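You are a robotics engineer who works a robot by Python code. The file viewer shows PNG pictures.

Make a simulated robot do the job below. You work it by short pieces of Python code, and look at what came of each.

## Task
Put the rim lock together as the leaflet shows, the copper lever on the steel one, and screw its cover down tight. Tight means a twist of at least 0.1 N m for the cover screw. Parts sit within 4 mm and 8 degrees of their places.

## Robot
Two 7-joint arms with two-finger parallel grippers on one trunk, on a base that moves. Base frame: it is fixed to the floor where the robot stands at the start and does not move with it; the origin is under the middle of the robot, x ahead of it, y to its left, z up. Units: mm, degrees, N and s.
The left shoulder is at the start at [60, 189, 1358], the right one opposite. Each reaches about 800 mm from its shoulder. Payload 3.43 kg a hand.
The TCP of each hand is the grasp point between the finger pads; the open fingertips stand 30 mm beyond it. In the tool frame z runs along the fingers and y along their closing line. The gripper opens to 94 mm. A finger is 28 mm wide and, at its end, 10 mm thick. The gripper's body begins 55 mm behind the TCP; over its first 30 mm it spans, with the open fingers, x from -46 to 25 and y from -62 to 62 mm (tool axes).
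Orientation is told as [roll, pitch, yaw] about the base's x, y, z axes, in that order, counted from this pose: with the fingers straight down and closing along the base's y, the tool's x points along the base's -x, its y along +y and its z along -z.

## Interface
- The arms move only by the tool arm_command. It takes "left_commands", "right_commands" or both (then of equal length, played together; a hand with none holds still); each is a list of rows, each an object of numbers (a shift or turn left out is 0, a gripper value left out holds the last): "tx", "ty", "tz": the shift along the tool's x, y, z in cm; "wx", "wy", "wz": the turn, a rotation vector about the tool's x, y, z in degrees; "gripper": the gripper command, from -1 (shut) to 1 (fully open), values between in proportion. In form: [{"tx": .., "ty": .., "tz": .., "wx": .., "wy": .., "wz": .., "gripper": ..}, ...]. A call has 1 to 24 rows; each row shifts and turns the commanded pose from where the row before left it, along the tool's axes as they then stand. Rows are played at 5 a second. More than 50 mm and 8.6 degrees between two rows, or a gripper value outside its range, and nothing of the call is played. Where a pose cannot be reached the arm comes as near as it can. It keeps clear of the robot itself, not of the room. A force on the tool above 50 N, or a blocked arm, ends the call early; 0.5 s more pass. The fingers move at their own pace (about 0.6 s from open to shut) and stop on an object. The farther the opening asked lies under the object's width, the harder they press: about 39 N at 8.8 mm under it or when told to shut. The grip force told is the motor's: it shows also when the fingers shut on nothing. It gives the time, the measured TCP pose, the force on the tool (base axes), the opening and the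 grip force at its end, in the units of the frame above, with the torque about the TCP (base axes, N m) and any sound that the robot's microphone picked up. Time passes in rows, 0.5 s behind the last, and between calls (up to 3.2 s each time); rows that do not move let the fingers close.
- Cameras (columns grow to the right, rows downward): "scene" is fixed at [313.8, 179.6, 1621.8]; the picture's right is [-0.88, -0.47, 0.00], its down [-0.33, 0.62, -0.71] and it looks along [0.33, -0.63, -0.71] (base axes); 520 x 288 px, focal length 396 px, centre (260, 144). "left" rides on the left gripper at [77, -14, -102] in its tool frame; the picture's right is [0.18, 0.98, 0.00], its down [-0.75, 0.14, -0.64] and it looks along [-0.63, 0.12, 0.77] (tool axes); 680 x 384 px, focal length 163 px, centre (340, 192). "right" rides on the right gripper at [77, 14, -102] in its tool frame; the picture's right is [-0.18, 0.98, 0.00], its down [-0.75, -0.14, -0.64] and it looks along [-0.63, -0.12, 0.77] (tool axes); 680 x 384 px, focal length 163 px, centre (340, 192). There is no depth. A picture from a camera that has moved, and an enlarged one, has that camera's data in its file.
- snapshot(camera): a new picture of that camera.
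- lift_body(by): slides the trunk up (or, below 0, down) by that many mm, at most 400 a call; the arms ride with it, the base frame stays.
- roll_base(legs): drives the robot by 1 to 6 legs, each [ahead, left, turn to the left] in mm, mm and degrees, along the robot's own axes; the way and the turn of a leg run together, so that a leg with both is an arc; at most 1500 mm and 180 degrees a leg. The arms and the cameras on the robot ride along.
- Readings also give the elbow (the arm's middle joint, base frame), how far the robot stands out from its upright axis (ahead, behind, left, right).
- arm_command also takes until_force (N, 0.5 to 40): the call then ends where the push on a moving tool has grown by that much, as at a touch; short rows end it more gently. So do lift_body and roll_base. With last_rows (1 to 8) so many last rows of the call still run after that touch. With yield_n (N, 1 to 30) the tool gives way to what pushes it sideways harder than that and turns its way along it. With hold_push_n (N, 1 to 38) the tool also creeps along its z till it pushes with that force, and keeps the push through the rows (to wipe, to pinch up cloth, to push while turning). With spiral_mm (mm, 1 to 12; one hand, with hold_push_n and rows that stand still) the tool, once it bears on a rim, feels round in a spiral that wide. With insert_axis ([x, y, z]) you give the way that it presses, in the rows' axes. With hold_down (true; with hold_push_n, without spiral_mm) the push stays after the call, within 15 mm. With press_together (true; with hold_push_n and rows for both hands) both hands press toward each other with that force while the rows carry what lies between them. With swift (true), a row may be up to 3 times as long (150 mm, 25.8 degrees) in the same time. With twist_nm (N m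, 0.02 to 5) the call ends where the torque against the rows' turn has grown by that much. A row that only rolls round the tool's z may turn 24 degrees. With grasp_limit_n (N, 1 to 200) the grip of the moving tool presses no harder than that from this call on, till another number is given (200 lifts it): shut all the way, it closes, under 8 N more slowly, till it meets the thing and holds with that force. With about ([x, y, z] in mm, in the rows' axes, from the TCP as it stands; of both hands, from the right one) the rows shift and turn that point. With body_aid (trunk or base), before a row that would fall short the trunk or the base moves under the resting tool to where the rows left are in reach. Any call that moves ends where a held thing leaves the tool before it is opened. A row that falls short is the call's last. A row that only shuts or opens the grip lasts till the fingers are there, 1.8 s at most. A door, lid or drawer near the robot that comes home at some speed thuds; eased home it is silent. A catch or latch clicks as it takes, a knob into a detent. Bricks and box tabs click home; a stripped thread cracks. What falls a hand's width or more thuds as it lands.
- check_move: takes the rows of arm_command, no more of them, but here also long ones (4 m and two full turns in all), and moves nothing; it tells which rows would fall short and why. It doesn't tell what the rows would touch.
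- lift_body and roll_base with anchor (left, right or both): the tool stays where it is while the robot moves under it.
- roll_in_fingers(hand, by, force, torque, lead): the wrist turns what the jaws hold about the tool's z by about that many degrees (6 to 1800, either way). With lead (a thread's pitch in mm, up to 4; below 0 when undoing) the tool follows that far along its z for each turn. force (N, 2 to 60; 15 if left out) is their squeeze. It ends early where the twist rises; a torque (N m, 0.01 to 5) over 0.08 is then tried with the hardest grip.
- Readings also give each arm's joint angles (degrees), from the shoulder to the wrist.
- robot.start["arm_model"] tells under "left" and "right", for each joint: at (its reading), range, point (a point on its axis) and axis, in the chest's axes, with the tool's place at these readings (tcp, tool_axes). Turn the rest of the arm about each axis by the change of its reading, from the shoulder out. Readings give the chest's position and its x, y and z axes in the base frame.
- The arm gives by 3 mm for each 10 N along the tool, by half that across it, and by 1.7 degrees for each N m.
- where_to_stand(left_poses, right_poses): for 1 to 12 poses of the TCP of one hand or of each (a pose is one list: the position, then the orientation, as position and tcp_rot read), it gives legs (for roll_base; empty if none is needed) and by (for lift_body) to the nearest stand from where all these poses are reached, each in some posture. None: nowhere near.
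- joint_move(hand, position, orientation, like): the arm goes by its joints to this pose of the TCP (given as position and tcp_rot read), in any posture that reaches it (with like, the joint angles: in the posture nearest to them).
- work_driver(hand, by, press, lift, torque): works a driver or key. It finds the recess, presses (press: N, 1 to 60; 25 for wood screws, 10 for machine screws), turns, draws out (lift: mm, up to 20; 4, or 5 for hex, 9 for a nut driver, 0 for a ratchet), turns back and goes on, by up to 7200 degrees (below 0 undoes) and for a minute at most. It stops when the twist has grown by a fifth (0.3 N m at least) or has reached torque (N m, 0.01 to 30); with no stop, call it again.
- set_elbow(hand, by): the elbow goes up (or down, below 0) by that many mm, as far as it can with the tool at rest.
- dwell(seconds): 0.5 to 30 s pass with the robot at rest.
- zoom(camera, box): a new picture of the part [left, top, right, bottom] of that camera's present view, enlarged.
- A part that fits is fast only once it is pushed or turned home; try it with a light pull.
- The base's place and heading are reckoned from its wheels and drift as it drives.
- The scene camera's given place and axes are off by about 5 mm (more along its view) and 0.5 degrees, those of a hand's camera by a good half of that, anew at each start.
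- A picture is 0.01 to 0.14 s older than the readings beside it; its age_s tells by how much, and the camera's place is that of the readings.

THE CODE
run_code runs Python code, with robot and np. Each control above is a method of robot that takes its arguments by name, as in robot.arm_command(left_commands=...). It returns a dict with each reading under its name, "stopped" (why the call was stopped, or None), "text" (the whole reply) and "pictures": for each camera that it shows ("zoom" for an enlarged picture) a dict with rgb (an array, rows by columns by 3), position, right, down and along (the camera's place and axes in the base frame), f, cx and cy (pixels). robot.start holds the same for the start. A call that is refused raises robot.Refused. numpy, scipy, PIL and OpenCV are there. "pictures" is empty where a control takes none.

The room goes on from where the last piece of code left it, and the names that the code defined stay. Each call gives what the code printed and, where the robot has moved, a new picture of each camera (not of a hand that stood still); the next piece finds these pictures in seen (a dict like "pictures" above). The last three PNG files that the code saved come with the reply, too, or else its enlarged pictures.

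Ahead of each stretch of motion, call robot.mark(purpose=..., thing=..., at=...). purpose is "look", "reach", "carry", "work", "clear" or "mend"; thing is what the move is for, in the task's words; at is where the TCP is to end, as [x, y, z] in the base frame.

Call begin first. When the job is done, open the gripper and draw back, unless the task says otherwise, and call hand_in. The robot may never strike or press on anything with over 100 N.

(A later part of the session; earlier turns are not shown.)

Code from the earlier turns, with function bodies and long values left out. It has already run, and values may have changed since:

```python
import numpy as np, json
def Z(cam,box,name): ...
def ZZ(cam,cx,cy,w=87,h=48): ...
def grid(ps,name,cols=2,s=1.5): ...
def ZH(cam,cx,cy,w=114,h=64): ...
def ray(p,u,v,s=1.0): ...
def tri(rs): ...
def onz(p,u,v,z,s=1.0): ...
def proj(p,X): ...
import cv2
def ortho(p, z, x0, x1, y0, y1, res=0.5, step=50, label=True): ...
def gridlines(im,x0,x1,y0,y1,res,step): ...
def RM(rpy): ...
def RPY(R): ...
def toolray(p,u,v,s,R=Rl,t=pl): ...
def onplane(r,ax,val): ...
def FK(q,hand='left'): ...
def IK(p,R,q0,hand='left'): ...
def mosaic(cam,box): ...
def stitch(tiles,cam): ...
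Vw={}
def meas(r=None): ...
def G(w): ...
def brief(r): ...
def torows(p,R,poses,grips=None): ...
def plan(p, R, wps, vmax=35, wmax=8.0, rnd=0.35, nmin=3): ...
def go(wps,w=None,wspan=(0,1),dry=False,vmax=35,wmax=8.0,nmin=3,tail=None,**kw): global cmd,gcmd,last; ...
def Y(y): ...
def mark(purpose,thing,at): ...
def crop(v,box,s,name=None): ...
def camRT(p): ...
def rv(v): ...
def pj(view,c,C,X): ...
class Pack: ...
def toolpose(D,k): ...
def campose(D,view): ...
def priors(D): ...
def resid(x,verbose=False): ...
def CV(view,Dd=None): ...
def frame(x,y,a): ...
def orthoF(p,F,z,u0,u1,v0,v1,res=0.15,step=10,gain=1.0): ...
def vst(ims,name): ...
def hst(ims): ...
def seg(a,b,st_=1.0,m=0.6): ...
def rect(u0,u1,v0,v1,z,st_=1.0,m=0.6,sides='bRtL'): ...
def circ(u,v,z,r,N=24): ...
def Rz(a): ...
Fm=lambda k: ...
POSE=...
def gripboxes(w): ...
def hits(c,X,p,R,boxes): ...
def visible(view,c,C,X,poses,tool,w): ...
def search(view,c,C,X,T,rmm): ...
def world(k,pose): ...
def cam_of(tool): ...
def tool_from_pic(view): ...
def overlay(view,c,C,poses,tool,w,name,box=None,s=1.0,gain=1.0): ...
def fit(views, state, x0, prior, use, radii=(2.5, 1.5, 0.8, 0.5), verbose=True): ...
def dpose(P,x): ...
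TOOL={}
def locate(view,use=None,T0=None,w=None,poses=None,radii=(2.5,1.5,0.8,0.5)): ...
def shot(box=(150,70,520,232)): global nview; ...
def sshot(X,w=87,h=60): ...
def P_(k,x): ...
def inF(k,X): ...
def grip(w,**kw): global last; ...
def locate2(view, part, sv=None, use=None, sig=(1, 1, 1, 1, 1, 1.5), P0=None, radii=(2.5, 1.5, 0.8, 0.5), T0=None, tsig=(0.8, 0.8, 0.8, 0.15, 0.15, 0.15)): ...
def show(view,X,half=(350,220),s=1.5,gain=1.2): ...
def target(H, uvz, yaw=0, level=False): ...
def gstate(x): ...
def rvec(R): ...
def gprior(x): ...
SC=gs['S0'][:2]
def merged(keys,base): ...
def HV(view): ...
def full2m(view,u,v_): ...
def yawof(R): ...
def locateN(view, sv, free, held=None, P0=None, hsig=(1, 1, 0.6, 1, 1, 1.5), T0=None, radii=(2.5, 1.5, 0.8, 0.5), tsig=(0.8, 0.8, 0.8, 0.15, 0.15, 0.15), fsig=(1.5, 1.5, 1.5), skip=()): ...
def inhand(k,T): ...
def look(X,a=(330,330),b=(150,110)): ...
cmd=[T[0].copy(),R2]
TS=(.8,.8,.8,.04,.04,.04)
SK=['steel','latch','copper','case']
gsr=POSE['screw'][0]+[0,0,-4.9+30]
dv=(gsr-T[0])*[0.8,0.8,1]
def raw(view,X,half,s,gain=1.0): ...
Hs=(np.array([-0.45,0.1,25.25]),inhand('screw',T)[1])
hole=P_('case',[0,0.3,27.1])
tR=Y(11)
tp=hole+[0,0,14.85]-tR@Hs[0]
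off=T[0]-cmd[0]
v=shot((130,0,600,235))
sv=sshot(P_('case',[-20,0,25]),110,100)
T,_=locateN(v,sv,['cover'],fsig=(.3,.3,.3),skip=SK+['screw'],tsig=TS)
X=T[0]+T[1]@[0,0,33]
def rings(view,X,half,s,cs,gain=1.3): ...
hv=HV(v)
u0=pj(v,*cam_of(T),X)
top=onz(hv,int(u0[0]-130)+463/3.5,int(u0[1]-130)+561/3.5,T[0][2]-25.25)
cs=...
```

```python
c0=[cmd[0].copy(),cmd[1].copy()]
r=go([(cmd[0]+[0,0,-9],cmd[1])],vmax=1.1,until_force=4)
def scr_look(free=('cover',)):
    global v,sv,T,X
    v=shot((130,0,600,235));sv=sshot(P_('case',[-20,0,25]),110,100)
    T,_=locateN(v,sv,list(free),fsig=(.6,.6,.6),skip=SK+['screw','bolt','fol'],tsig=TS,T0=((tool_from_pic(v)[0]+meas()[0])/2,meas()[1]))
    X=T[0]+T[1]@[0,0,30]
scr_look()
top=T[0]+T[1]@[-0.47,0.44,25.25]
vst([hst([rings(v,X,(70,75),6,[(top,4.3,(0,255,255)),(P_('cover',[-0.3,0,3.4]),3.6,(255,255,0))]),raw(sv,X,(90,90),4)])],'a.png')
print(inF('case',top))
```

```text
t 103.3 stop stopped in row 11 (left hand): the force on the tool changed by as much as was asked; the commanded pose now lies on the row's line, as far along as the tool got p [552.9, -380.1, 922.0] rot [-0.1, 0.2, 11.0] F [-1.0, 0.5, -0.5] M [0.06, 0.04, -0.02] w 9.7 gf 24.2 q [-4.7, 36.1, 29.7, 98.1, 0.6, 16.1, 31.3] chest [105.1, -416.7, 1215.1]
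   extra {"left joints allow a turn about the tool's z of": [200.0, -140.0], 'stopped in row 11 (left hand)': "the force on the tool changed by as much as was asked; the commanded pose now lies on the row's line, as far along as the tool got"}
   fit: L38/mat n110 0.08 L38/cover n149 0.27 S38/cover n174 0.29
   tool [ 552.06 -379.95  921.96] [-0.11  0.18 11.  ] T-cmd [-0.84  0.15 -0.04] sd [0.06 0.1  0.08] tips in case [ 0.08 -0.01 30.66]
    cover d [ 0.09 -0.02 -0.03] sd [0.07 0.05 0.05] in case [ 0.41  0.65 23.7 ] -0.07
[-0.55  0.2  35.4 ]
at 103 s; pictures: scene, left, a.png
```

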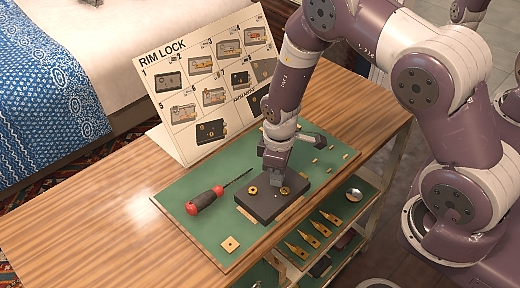

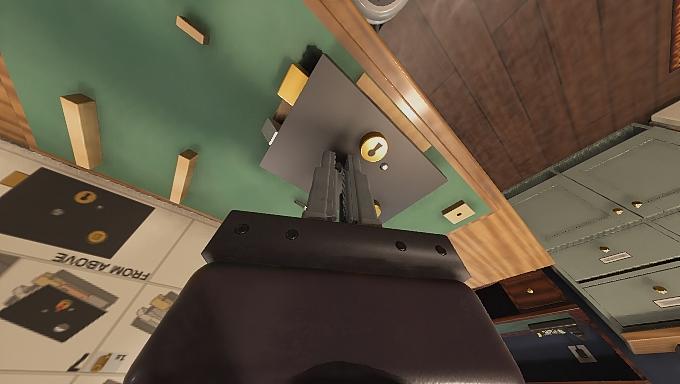

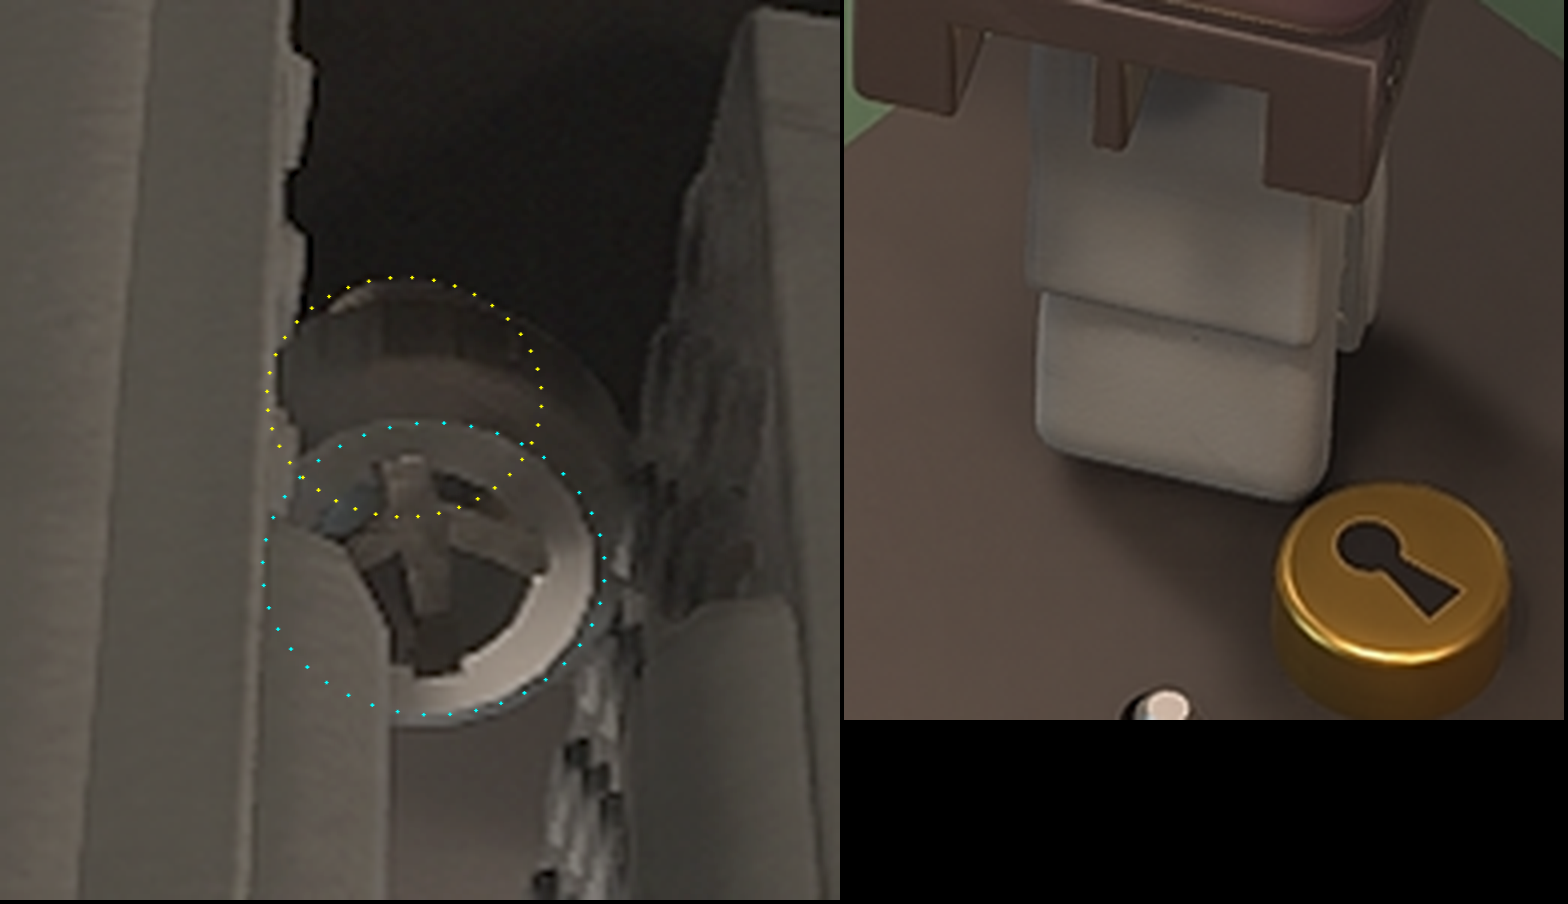

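```python
cmd=[T[0].copy(),c0[1]]
mark('work','cover screw',T[0]+[0,0,-3.1])
last=robot.arm_command(left_commands=[{'tz':0.05}],grasp_limit_n=200);brief(last)
last=robot.roll_in_fingers(hand='left',by=360,force=15,lead=1.0);brief(last);print(last['text'][:600])
cmd=list(meas())
scr_look()
ax=P_('case',[0,0,0])
vst([hst([rings(v,X,(70,75),6,[(ax+[0,0,34.4],4.2,(0,255,255))]),raw(sv,X,(90,90),4)])],'a.png')
```

```text
t 104.0 stop None p [553.0, -380.1, 922.0] rot [0.0, 0.2, 11.0] F [-0.3, 0.3, 2.1] M [0.01, 0.03, 0.01] w 9.2 gf 39.3 q [-4.7, 36.2, 29.6, 98.0, 0.7, 16.3, 31.2] chest [104.7, -416.8, 1215.2]
   extra {"left joints allow a turn about the tool's z of": [200.0, -140.0]}
t 116.4 stop None p [552.2, -380.7, 921.5] rot [0.3, -0.1, -169.1] F [0.1, -0.2, 0.0] M [-0.02, 0.01, -0.01] w 17.5 gf 0.2 q [-4.6, 34.9, 32.1, 96.6, 1.3, 16.3, -149.6] chest [105.1, -416.8, 1215.2]
   extra {'left_mean force': [-0.29, -0.21, -0.7], 'right_mean force': [0.22, 0.03, -0.16], 'fingers rolled': 360.0, 'strokes': 3}
time_s: 116.4
left_position: [552.2, -380.7, 921.5]
left_tcp_rot: [0.3, -0.1, -169.1]
left_force: [0.1, -0.2, 0.0]
left_mean force: [-0.29, -0.21, -0.7]
left_moment: [-0.02, 0.01, -0.01]
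left_width: 17.5
left_grip_force: 0.2
left_joint angles: [-4.6, 34.9, 32.1, 96.6, 1.3, 16.3, -149.6]
left_elbow: [446.9, -337.0, 1375.6]
right_position: [278.6, -850.8, 975.8]
right_tcp_rot: [0.1, 0.1, -16.1]
right_force: [0.2, 0.6, 0.1]
right_mean force: [0.22, 0.03, -0.16]
right_moment: [0.03, -0.03, 0.02]
right_width: 94.1
right_grip_force: 0.1
right_joint angles: [38.4, 15.3, 38.4, 112.0, 0.1, 14.3, -38.5]
   fit: L39/mat n55 0.10 L39/cover n174 0.47 S39/cover n168 0.26
   tool [ 552.06 -379.93  920.99] [   0.3    -0.08 -169.11] T-cmd [-0.14  0.77 -0.51] sd [0.09 0.1  0.07] tips in case [ 0.13  0.08 29.69]
    cover d [-0.02  0.01 -0.03] sd [0.07 0.07 0.05] in case [ 0.39  0.65 23.7 ] -0.1
at 116 s; pictures: scene, left, a.png
```

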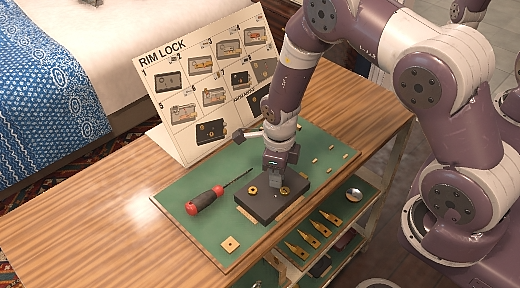

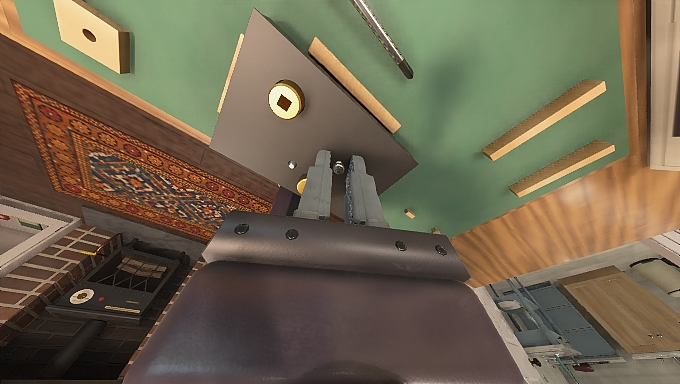

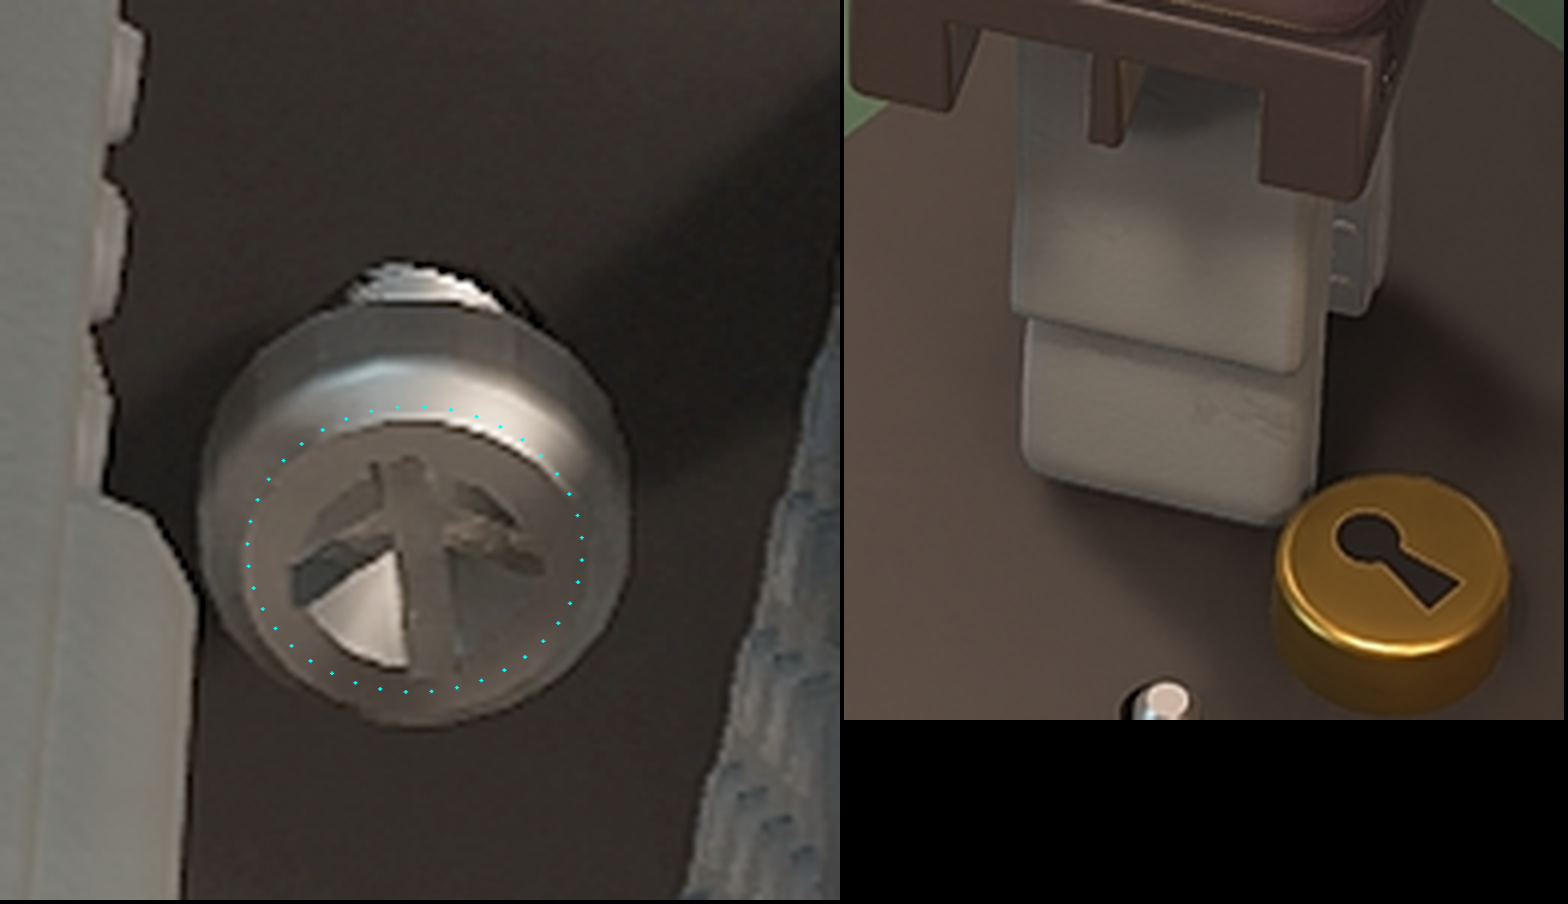

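```python
def rollrows(a,dz=0,step=23.5):
    N=int(np.ceil(abs(a)/step+1));w=np.ones(N);w[0]=w[-1]=0.5;w/=w.sum()
    return [({'wz':float(a*k)} if dz==0 else {'wz':float(a*k),'tz':float(dz*k/10)}) for k in w]
last=robot.arm_command(left_commands=rollrows(-282));brief(last)
cmd=list(meas())
scr_look()
def headpos(z0):
    P0=ax+[0,0,z0];w=last['left_width']
    def state(x):
        ps={'screw':(P0+x,np.eye(3))};return {v:(*cam_of(T),ps,T,w+3),sv:(*SC,ps,None,w)}
    x,s=fit([v,sv],state,np.zeros(3),lambda x:x/[.7,.7,1.5],['screw'],(1.2,0.8,0.5,0.35))
    print('   head top in case',inF('case',P0+x),s);return P0+x
hp=headpos(35)
vst([hst([rings(v,X,(70,75),6,[(hp,4.3,(0,255,255)),(P_('cover',[-0.3,0,3.4]),3.6,(255,255,0))]),rings(sv,X,(35,37),12,[(hp,4.3,(0,255,255)),(P_('cover',[-0.3,0,3.4]),3.6,(255,255,0))])])],'a.png')
```

```text
t 119.5 stop None p [551.9, -380.0, 920.2] rot [0.0, 0.3, 113.2] F [-0.1, -0.1, 0.6] M [0.02, 0.02, 0.03] w 17.5 gf 0.1 q [-4.8, 34.1, 33.2, 96.3, 0.7, 16.0, 133.4] chest [105.1, -416.8, 1215.1]
   extra {"left joints allow a turn about the tool's z of": [300.0, -40.0]}
   fit: L40/mat n47 0.18 L40/cover n149 0.45 S40/cover n198 0.35
   tool [ 551.19 -380.04  921.03] [ -0.05   0.28 113.21] T-cmd [-0.71 -0.04  0.83] sd [0.09 0.09 0.11] tips in case [ 0.43 -0.65 29.73]
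    cover d [ 0.04  0.01 -0.01] sd [0.07 0.07 0.05] in case [ 0.43  0.67 23.7 ] -0.11
   fit: L40/screw n37 0.24 S40/screw n40 0.17
   head top in case [ 0.12  0.12 35.21] [0.09 0.08 0.12]
at 119 s; pictures: scene, left, a.png
```

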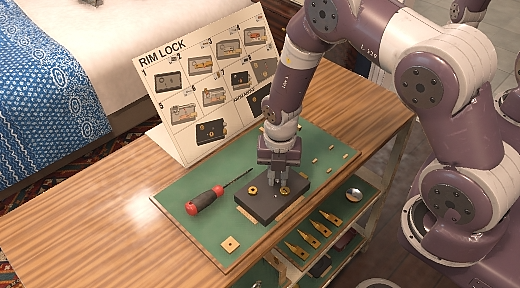

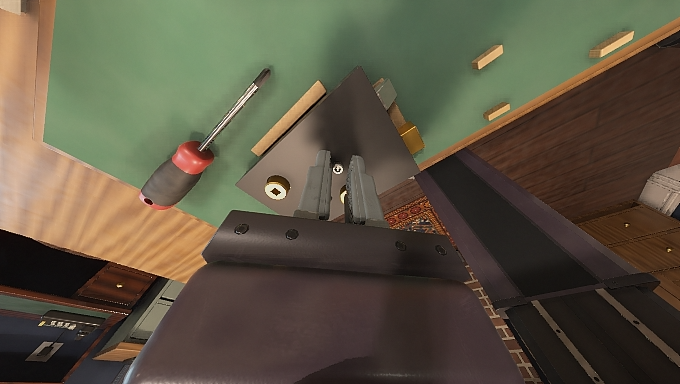

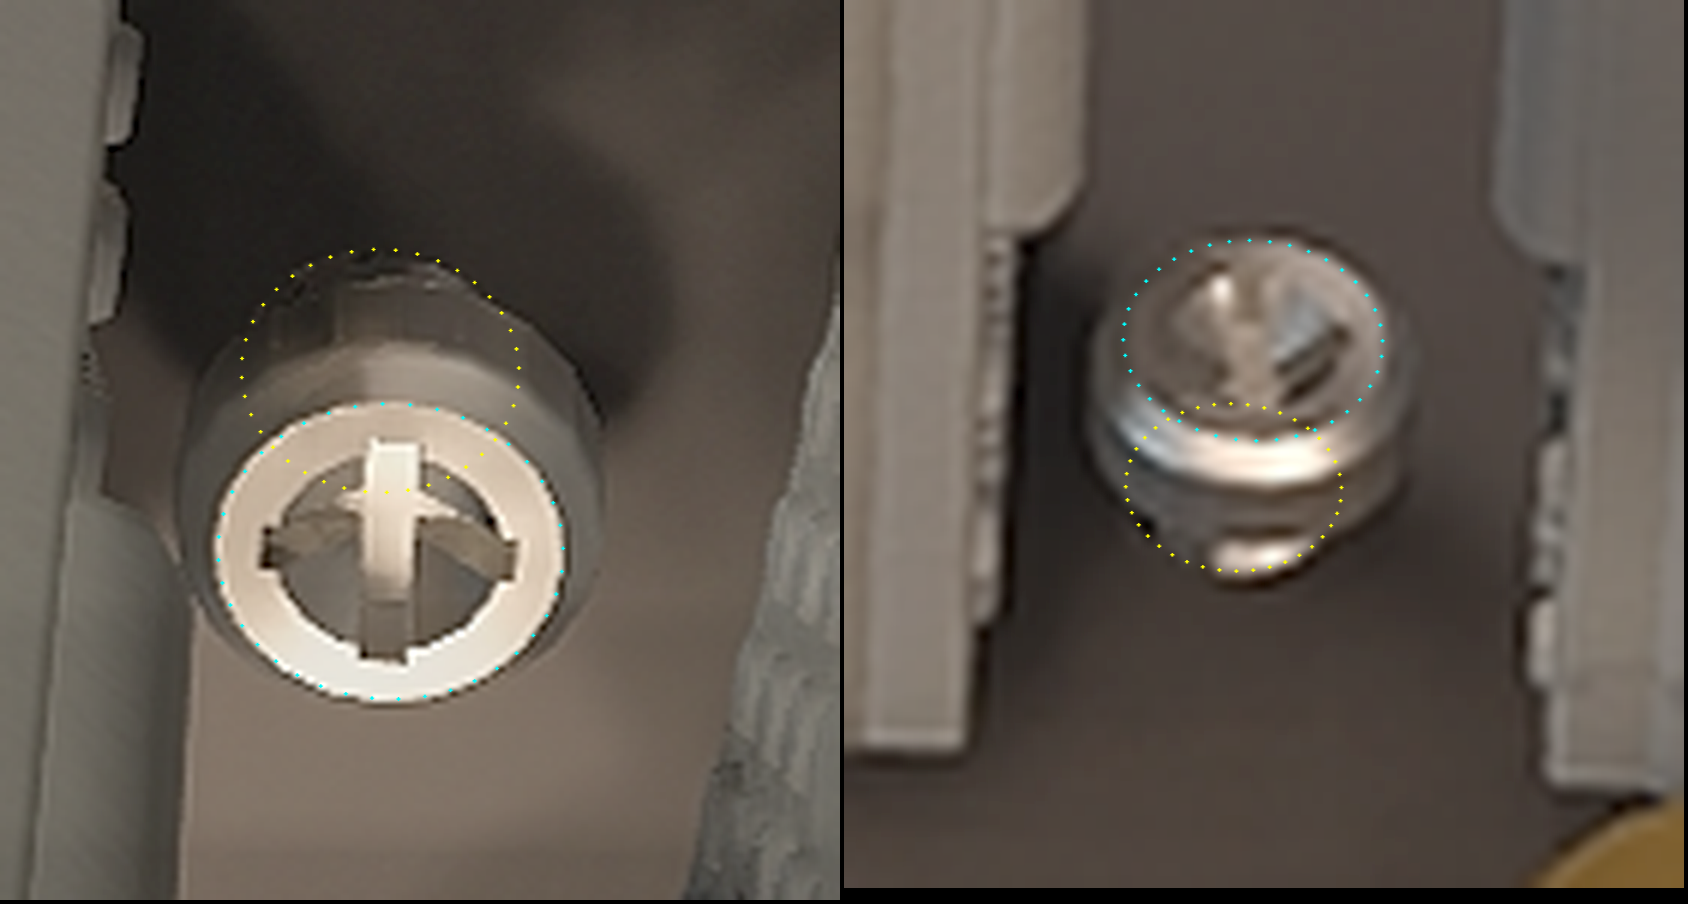

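```python
def stroke(shift=(0,0,0),press=0.0,lead=0.0,a=282,twist=0.12,back=True):
    global last,cmd
    d=meas()[1].T@np.array(shift,float)/10
    rows=[]
    if np.any(d): rows+=[{'tx':float(d[0]),'ty':float(d[1]),'tz':float(d[2])}]
    rows+=[{'gripper':-1}]
    if press: rows+=[{'tz':press/10}]
    last=robot.arm_command(left_commands=rows+rollrows(a,lead),twist_nm=twist);brief(last)
    if last['stopped']: return False
    if back:
        last=robot.arm_command(left_commands=[{'gripper':G(15.5)}]+rollrows(-a));brief(last)
    cmd=list(meas());return True
ok=stroke(POSE['case'][1]@[-0.15,0.45,0],press=0.9)
scr_look();hp=headpos(34.6)
def pic2(): vst([hst([rings(v,X,(70,75),4,[(hp,4.3,(0,255,255))]),rings(sv,X,(35,37),8,[(hp,4.3,(0,255,255))])])],'a.png')
pic2()
```

```text
t 123.3 stop None p [552.1, -380.7, 919.0] rot [-0.1, 0.0, -169.2] F [-1.4, 0.0, -0.6] M [0.01, -0.03, 0.04] w 9.4 gf 38.4 q [-5.0, 33.3, 35.3, 94.4, -0.3, 16.9, -147.8] chest [105.1, -416.9, 1215.1]
   extra {"left joints allow a turn about the tool's z of": [20.0, -320.0]}
t 126.8 stop None p [551.6, -379.5, 920.3] rot [0.2, 0.0, 113.1] F [0.3, 1.2, 0.4] M [0.03, 0.03, -0.03] w 15.7 gf 0.0 q [-4.8, 33.4, 35.3, 94.1, 0.3, 17.2, 133.7] chest [105.1, -416.9, 1215.1]
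   extra {"left joints allow a turn about the tool's z of": [300.0, -40.0]}
   fit: L41/mat n47 0.23 L41/cover n145 0.33 S41/cover n199 0.37
   tool [ 551.99 -380.14  919.92] [  0.14  -0.02 113.12] T-cmd [ 0.39 -0.64 -0.38] sd [0.09 0.09 0.1 ] tips in case [ 0.23 -0.03 28.62]
    cover d [ 0.05  0.02 -0.01] sd [0.07 0.07 0.05] in case [ 0.48  0.69 23.7 ] -0.12
   fit: L41/screw n34 0.17 S41/screw n37 0.19
   head top in case [ 0.27  0.07 34.49] [0.09 0.09 0.13]
at 127 s; pictures: scene, a.png
```

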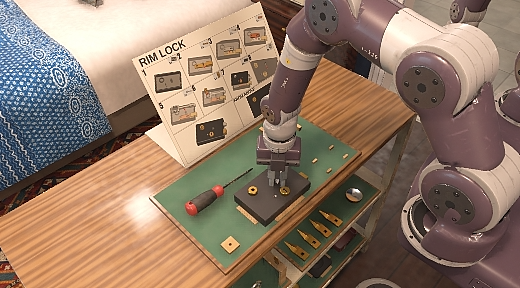

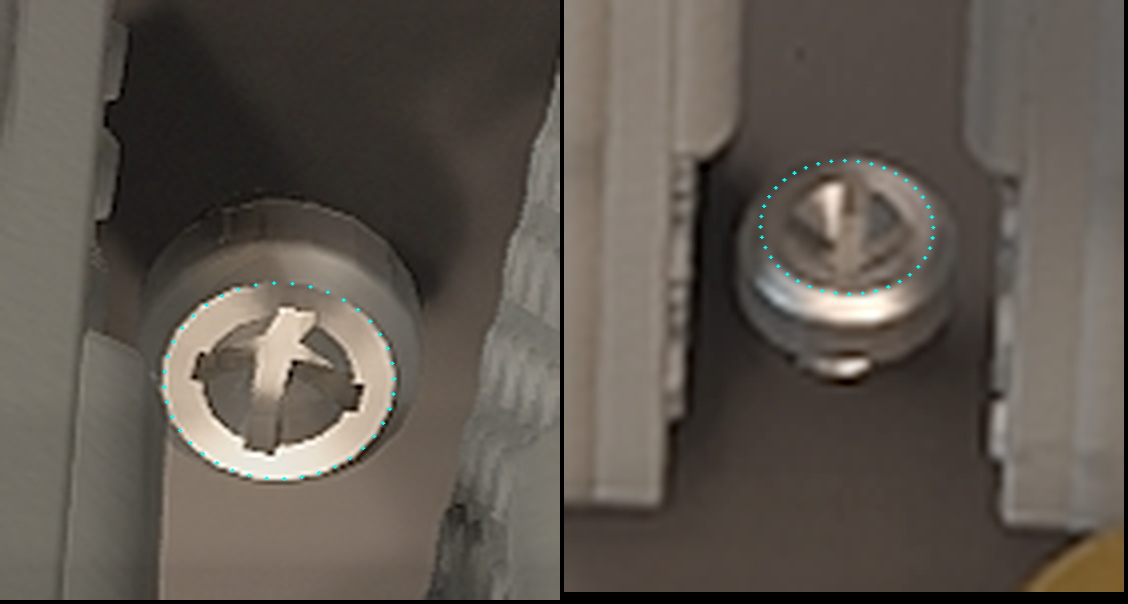

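```python
for i in range(4):
    ok=stroke(twist=0.14)
    if not ok: break
    scr_look();hp=headpos(inF('case',hp)[2]-0.75)
pic2()
```

```text
t 130.3 stop None p [552.5, -380.2, 919.2] rot [0.2, -0.1, -169.3] F [-1.3, -0.1, -0.6] M [-0.03, 0.01, 0.01] w 9.8 gf 38.9 q [-4.7, 32.8, 36.7, 93.1, 0.9, 17.3, -149.3] chest [105.0, -416.9, 1215.1]
   extra {"left joints allow a turn about the tool's z of": [20.0, -320.0]}
t 133.6 stop None p [552.5, -380.3, 919.6] rot [0.1, 0.0, 113.1] F [-0.4, 0.8, -0.5] M [-0.02, -0.04, 0.0] w 15.2 gf 0.1 q [-4.8, 32.9, 36.5, 93.2, 0.3, 17.5, 133.7] chest [105.1, -416.9, 1215.1]
   extra {"left joints allow a turn about the tool's z of": [300.0, -40.0]}
   fit: L42/mat n46 0.09 L42/cover n143 0.22 S42/cover n195 0.33
   tool [ 552.03 -379.92  919.44] [  0.07  -0.01 113.11] T-cmd [-0.47  0.38 -0.16] sd [0.09 0.09 0.09] tips in case [-0.02 -0.03 28.14]
    cover d [ 0.05 -0.04 -0.02] sd [0.07 0.07 0.05] in case [ 0.53  0.65 23.7 ] -0.14
   fit: L42/screw n32 0.08 S42/screw n38 0.22
   head top in case [ 0.34  0.07 33.8 ] [0.1  0.09 0.13]
t 137.0 stop None p [552.6, -380.3, 919.2] rot [0.0, 0.0, -169.3] F [-1.5, -0.1, 0.7] M [-0.04, -0.03, 0.02] w 9.4 gf 38.5 q [-4.7, 33.8, 35.3, 94.0, 0.3, 16.8, -148.7] chest [106.1, -416.4, 1216.9]
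   extra {"left joints allow a turn about the tool's z of": [20.0, -320.0]}
t 140.5 stop None p [552.7, -379.9, 919.6] rot [0.0, 0.3, 113.1] F [-0.9, -0.2, 0.5] M [-0.04, 0.01, -0.02] w 15.4 gf 0.0 q [-4.6, 33.5, 35.8, 93.8, 0.7, 16.6, 133.2] chest [105.9, -416.3, 1217.0]
   extra {"left joints allow a turn about the tool's z of": [300.0, -40.0]}
   fit: L43/mat n46 0.21 L43/cover n144 0.35 S43/cover n195 0.33
   tool [ 552.19 -379.51  919.54] [ -0.03   0.29 113.09] T-cmd [-0.51  0.39 -0.06] sd [0.09 0.09 0.1 ] tips in case [-0.37  0.14 28.24]
    cover d [-0.04  0.07  0.06] sd [0.07 0.07 0.05] in case [ 0.49  0.72 23.7 ] -0.08
   fit: L43/screw n35 0.14 S43/screw n36 0.21
   head top in case [ 0.18  0.19 33.06] [0.09 0.08 0.13]
t 144.2 stop None p [552.4, -380.4, 919.2] rot [-0.1, -0.1, -169.3] F [-1.5, 0.1, 0.2] M [-0.03, 0.07, -0.01] w 9.4 gf 38.8 q [-4.8, 32.9, 37.1, 92.8, -0.1, 17.1, -148.2] chest [106.1, -416.4, 1216.9]
   extra {"left joints allow a turn about the tool's z of": [20.0, -320.0]}
t 147.7 stop None p [552.6, -380.3, 920.9] rot [0.1, 0.2, 113.3] F [-0.5, 0.8, 0.3] M [0.0, -0.01, 0.02] w 15.3 gf 0.0 q [-4.7, 32.6, 37.2, 92.9, 0.6, 17.1, 133.6] chest [105.7, -416.2, 1217.0]
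   extra {"left joints allow a turn about the tool's z of": [300.0, -40.0]}
   fit: L44/mat n47 0.24 L44/cover n149 0.33 S44/cover n182 0.31
   tool [ 551.44 -379.91  920.2 ] [  0.05   0.18 113.33] T-cmd [-1.16  0.39 -0.7 ] sd [0.09 0.09 0.1 ] tips in case [ 0.22 -0.52 28.9 ]
    cover d [ 1.03  0.09 -0.55] sd [0.07 0.07 0.05] in case [ 1.52  0.8  23.7 ] -0.63
   fit: L44/screw n33 0.16 S44/screw n38 0.15
   head top in case [ 0.2   0.29 32.16] [0.09 0.09 0.13]
t 151.6 stop None p [551.5, -380.6, 919.0] rot [-0.1, 0.0, -169.1] F [-1.2, -1.8, 1.0] M [0.04, -0.02, 0.01] w 9.5 gf 38.9 q [-4.8, 32.5, 37.9, 92.1, 0.0, 17.5, -148.1] chest [105.8, -416.2, 1217.0]
   extra {"left joints allow a turn about the tool's z of": [20.0, -320.0]}
t 155.0 stop None p [553.3, -379.5, 921.1] rot [0.0, -0.1, 113.3] F [-0.3, 1.0, -0.6] M [0.05, -0.01, 0.01] w 15.5 gf 0.2 q [-4.7, 34.1, 35.3, 93.8, 0.2, 16.9, 134.0] chest [105.5, -416.5, 1219.4]
   extra {"left joints allow a turn about the tool's z of": [300.0, -40.0]}
   fit: L45/mat n47 0.23 L45/cover n147 0.29 S45/cover n184 0.23
   tool [ 552.21 -379.82  920.33] [  0.04  -0.08 113.27] T-cmd [-1.09 -0.32 -0.77] sd [0.09 0.09 0.09] tips in case [-0.21  0.1  29.03]
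    cover d [ 0.12 -0.23  0.07] sd [0.07 0.06 0.05] in case [ 1.64  0.57 23.7 ] -0.56
   fit: L45/screw n36 0.15 S45/screw n39 0.06
   head top in case [ 0.36  0.1  31.43] [0.08 0.08 0.12]
at 155 s; pictures: scene, a.png
```

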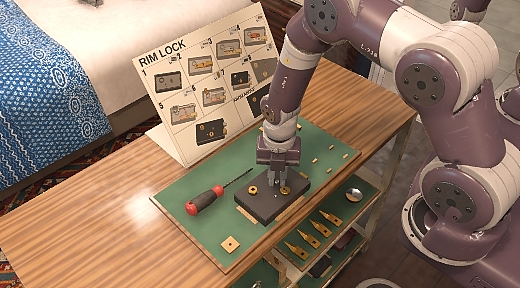

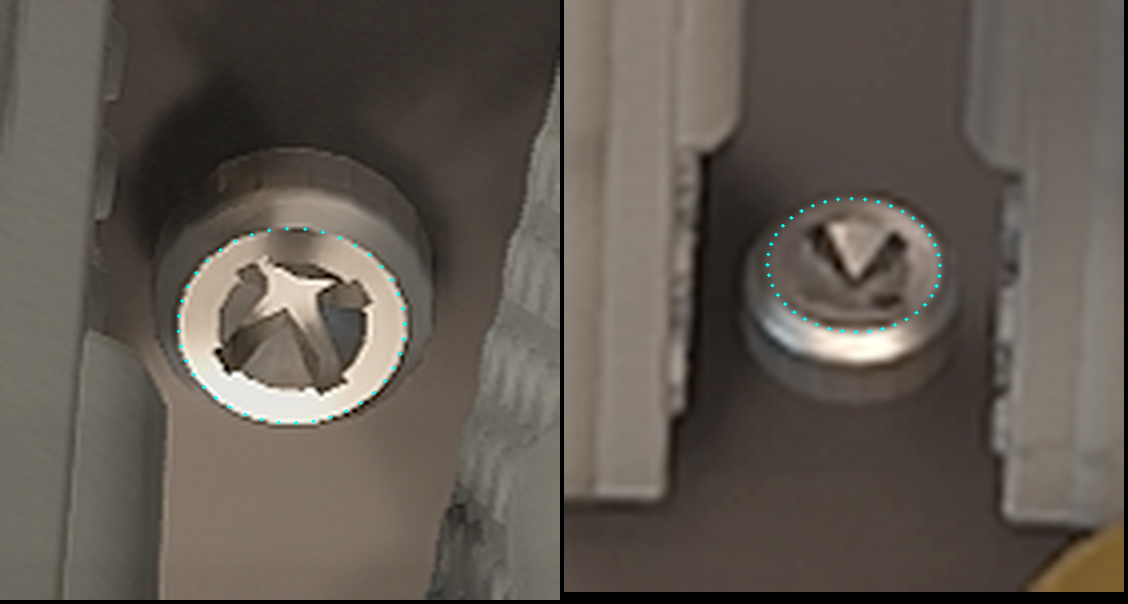

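```python
mark('work','cover screw',[hp[0],hp[1],919.4])
d=meas()[1].T@(POSE['case'][1]@[0.3,0,-0.9])/10
rows=[{'tx':float(d[0]),'ty':float(d[1]),'tz':float(d[2])},{'gripper':-1}]+[{'wz':3.0}]+[{'wz':6.0}]*21
last=robot.arm_command(left_commands=rows,twist_nm=0.2);brief(last)
cmd=list(meas());scr_look();pic2()
```

```text
t 161.6 stop None p [552.0, -380.2, 919.7] rot [0.1, -0.1, -15.9] F [0.8, 1.9, 2.4] M [0.02, -0.01, 0.13] w 8.9 gf 38.6 q [-5.0, 33.7, 36.0, 93.4, -0.7, 16.6, 5.9] chest [105.5, -416.3, 1219.4]
   extra {"left joints allow a turn about the tool's z of": [170.0, -160.0]}
   fit: L46/mat n163 0.12 L46/cover n169 0.38 S46/cover n165 0.25
   tool [ 552.45 -380.15  920.07] [  0.16  -0.09 -15.82] T-cmd [0.45 0.05 0.37] sd [0.05 0.1  0.05] tips in case [-0.03  0.52 28.77]
    cover d [-0.36  0.16 -0.06] sd [0.07 0.05 0.04] in case [ 1.28  0.74 23.7 ] -0.61
at 162 s; pictures: scene, left, a.png
```

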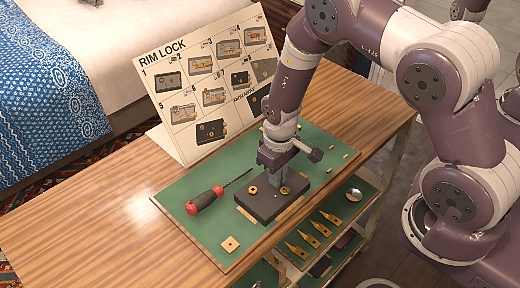

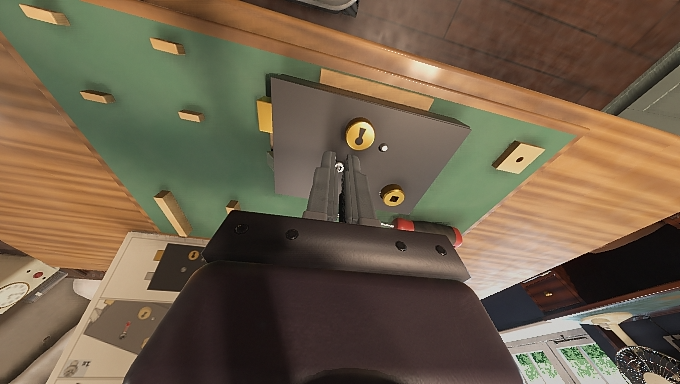

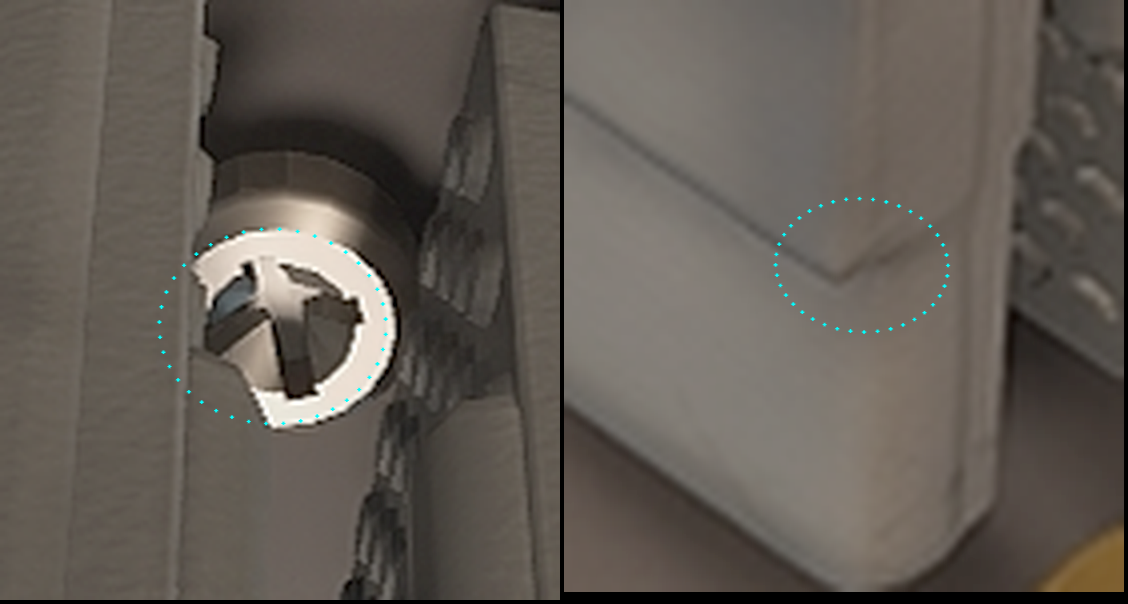

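```python
Ms=[]
for i in range(6):
    last=robot.dwell(seconds=0.5);Ms.append(last['left_moment']);print(last['time_s'],last['left_moment'],last.get('left_mean force'),last['left_width'],[k for k in last if 'mean' in k])
print(np.mean(Ms,0).round(3).tolist())
def cross_angle(view):
    im=orthoF(HV(view),(hp*[1,1,0],np.eye(3)),hp[2],-6,6,-6,6,0.03,100);return im
vst([hst([cross_angle(k) for k in('L45','L46')])],'a.png')
```

```text
162.1 [0.03, 0.0, 0.04] [1.64, 1.42, 2.2] 8.9 ['left_mean force', 'right_mean force']
162.6 [0.08, -0.13, 0.01] [1.53, 1.37, 2.26] 8.9 ['left_mean force', 'right_mean force']
163.1 [-0.01, -0.02, 0.0] [2.05, 1.38, 2.69] 8.9 ['left_mean force', 'right_mean force']
163.6 [0.02, 0.01, 0.03] [1.66, 1.38, 2.5] 8.9 ['left_mean force', 'right_mean force']
164.1 [0.08, -0.09, 0.07] [1.77, 1.22, 2.43] 8.9 ['left_mean force', 'right_mean force']
164.6 [0.01, -0.02, 0.06] [2.03, 1.21, 2.5] 8.9 ['left_mean force', 'right_mean force']
[0.035, -0.042, 0.035]
at 165 s; pictures: scene, a.png
```

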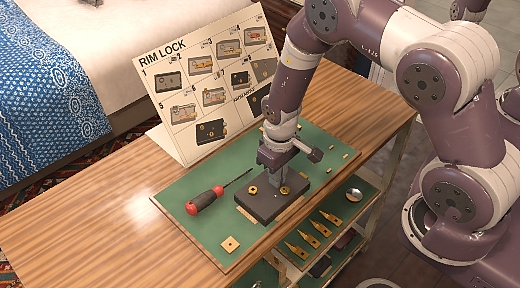

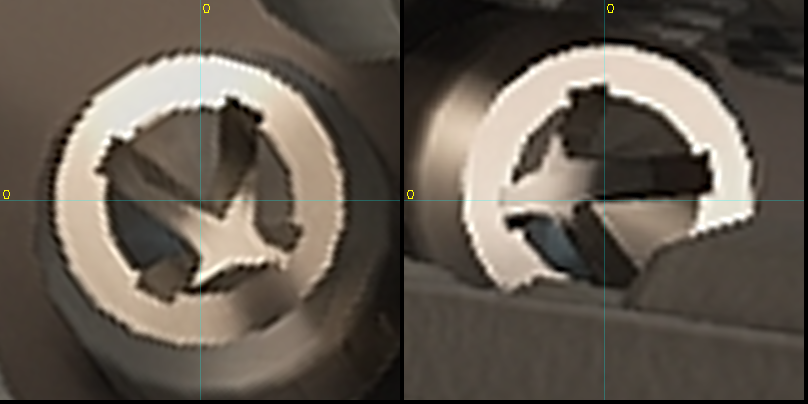

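```python
d=meas()[1].T@np.array([0.1,0,-0.2])/10
last=robot.arm_command(left_commands=[{'gripper':G(14.5)},{'tx':float(d[0]),'ty':float(d[1]),'tz':float(d[2])}]);brief(last)
cmd=list(meas());scr_look();hp=headpos(31.3)
vst([hst([cross_angle(k) for k in('L45','L46',v)])],'a.png')
```

```text
t 165.4 stop None p [553.8, -378.8, 919.3] rot [0.1, -0.1, -16.0] F [0.6, 1.3, -0.4] M [0.01, -0.02, 0.0] w 15.2 gf 0.0 q [-4.9, 33.9, 36.0, 93.3, -0.7, 16.7, 5.7] chest [105.5, -416.5, 1219.3]
   extra {"left joints allow a turn about the tool's z of": [170.0, -160.0]}
   fit: L47/mat n159 0.11 L47/cover n169 0.35 S47/cover n163 0.26
   tool [ 552.54 -380.07  919.22] [  0.18  -0.06 -16.01] T-cmd [-1.26 -1.27 -0.08] sd [0.05 0.1  0.05] tips in case [-0.14  0.57 27.92]
    cover d [ 0.02 -0.04 -0.01] sd [0.07 0.05 0.05] in case [ 1.3   0.69 23.7 ] -0.62
   fit: L47/screw n33 0.30 S47/screw n11 0.41
   head top in case [-0.09  0.49 30.71] [0.21 0.12 0.35]
at 165 s; pictures: scene, left, a.png
```

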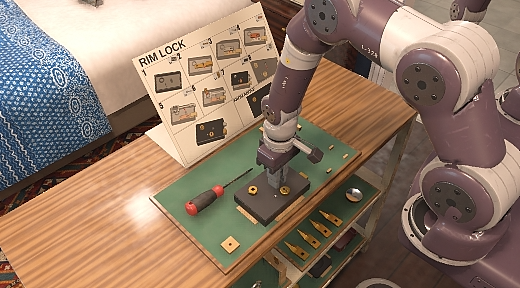

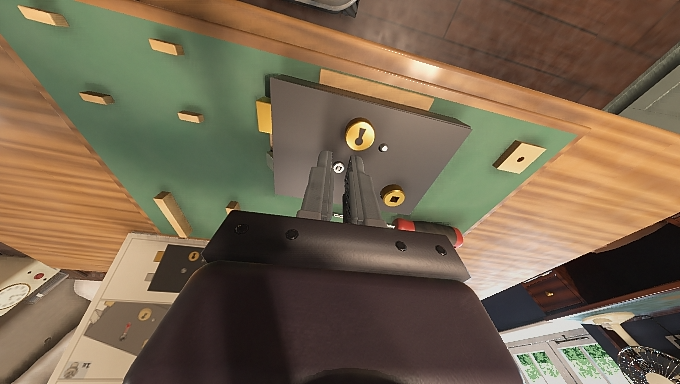

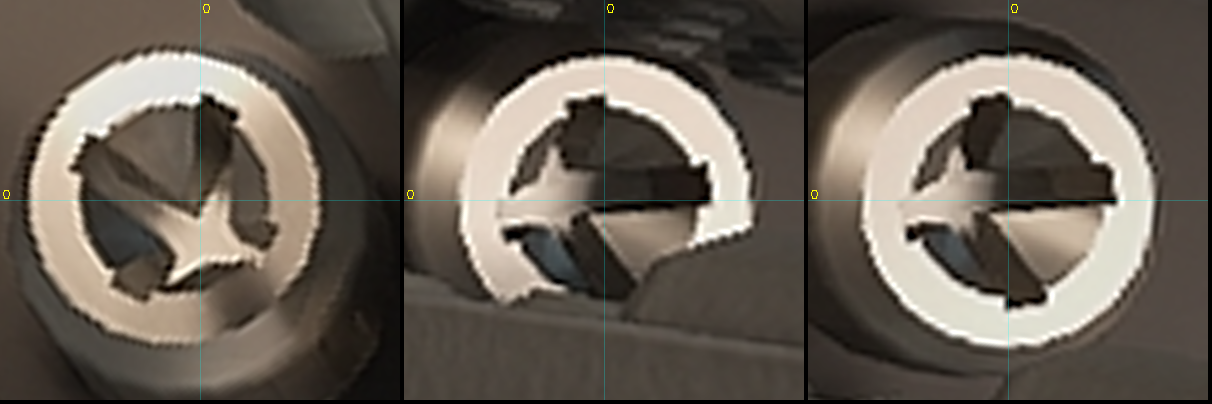

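```python
rows=[{'gripper':-1},{'wz':4.0}]+[{'wz':8.0}]*6
last=robot.arm_command(left_commands=rows,twist_nm=0.17);brief(last)
cmd=list(meas());scr_look()
vst([hst([cross_angle(k) for k in('L47',v)])],'a.png')
```

```text
t 168.6 stop None p [553.7, -378.9, 919.2] rot [0.0, -0.3, -67.9] F [-0.9, 0.5, 2.2] M [0.08, 0.06, 0.12] w 9.7 gf 39.2 q [-4.7, 33.7, 36.3, 93.2, 1.0, 16.6, -48.2] chest [105.2, -416.4, 1219.4]
   extra {"left joints allow a turn about the tool's z of": [120.0, -220.0]}
   fit: L48/mat n130 0.10 L48/cover n157 0.56 S48/cover n159 0.26
   tool [ 552.29 -380.35  919.15] [ -0.01  -0.3  -67.92] T-cmd [-1.41 -1.45 -0.05] sd [0.05 0.09 0.07] tips in case [ 0.42  0.48 27.85]
    cover d [ 0.06 -0.04 -0.08] sd [0.07 0.05 0.05] in case [ 1.36  0.65 23.7 ] -0.7
at 169 s; pictures: scene, left, a.png
```

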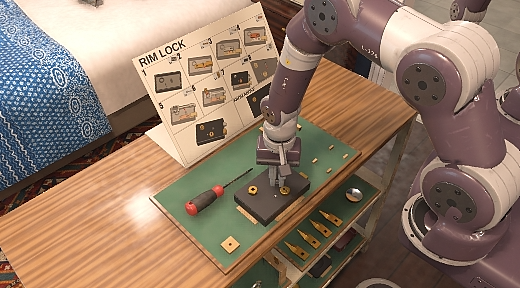

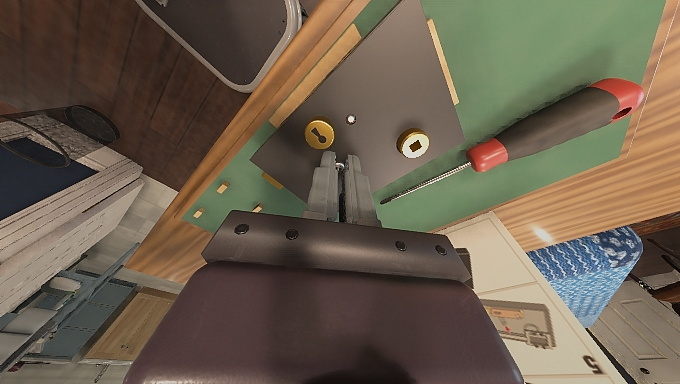

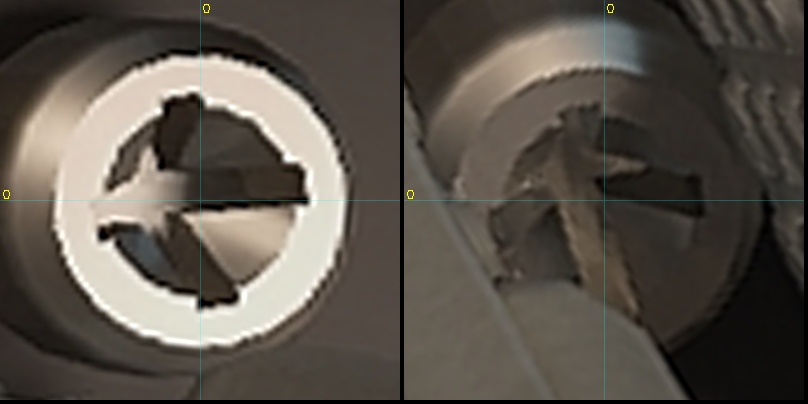

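```python
def mray(view,u,v_): return ray(HV(view),u,v_)
tipD,e=tri([mray('S0',645.5,410),mray('L3',695,549),mray('L7',837/0.7,722/0.7)]);print('tip',tipD,e)
nk,e=tri([mray('S0',619.5,423.5),mray('L3',766,575),mray('L7',849/0.7,784/0.7)]);print('neck',nk,e)
a=onz(HV('S0'),470,520.5,877);print(a,np.degrees(np.arctan2(*(tipD-a)[1::-1])))
FD=frame(*tipD[:2],np.degrees(np.arctan2(*(tipD-a)[1::-1])))
vst([orthoF(HV(k),FD,877,-205,10,-24,24,0.15) for k in('S0','L19','L32','L14','L40')],'a.png')
vst([hst([orthoF(HV(k),FD,tipD[2],-18,3,-6,6,0.04,5,gain=1.8) for k in ks]) for ks in[('L7','L13','L23'),('L14','L25','L40')]],'b.png')
```

```text
tip [ 633.79 -409.9   867.13] [0.55, 0.65, 0.19]
neck [ 637.95 -394.62  870.36] [0.41, 0.58, 0.23]
[ 664.14 -317.07  877.  ] -108.10350257777473
at 169 s; pictures: a.png, b.png
```

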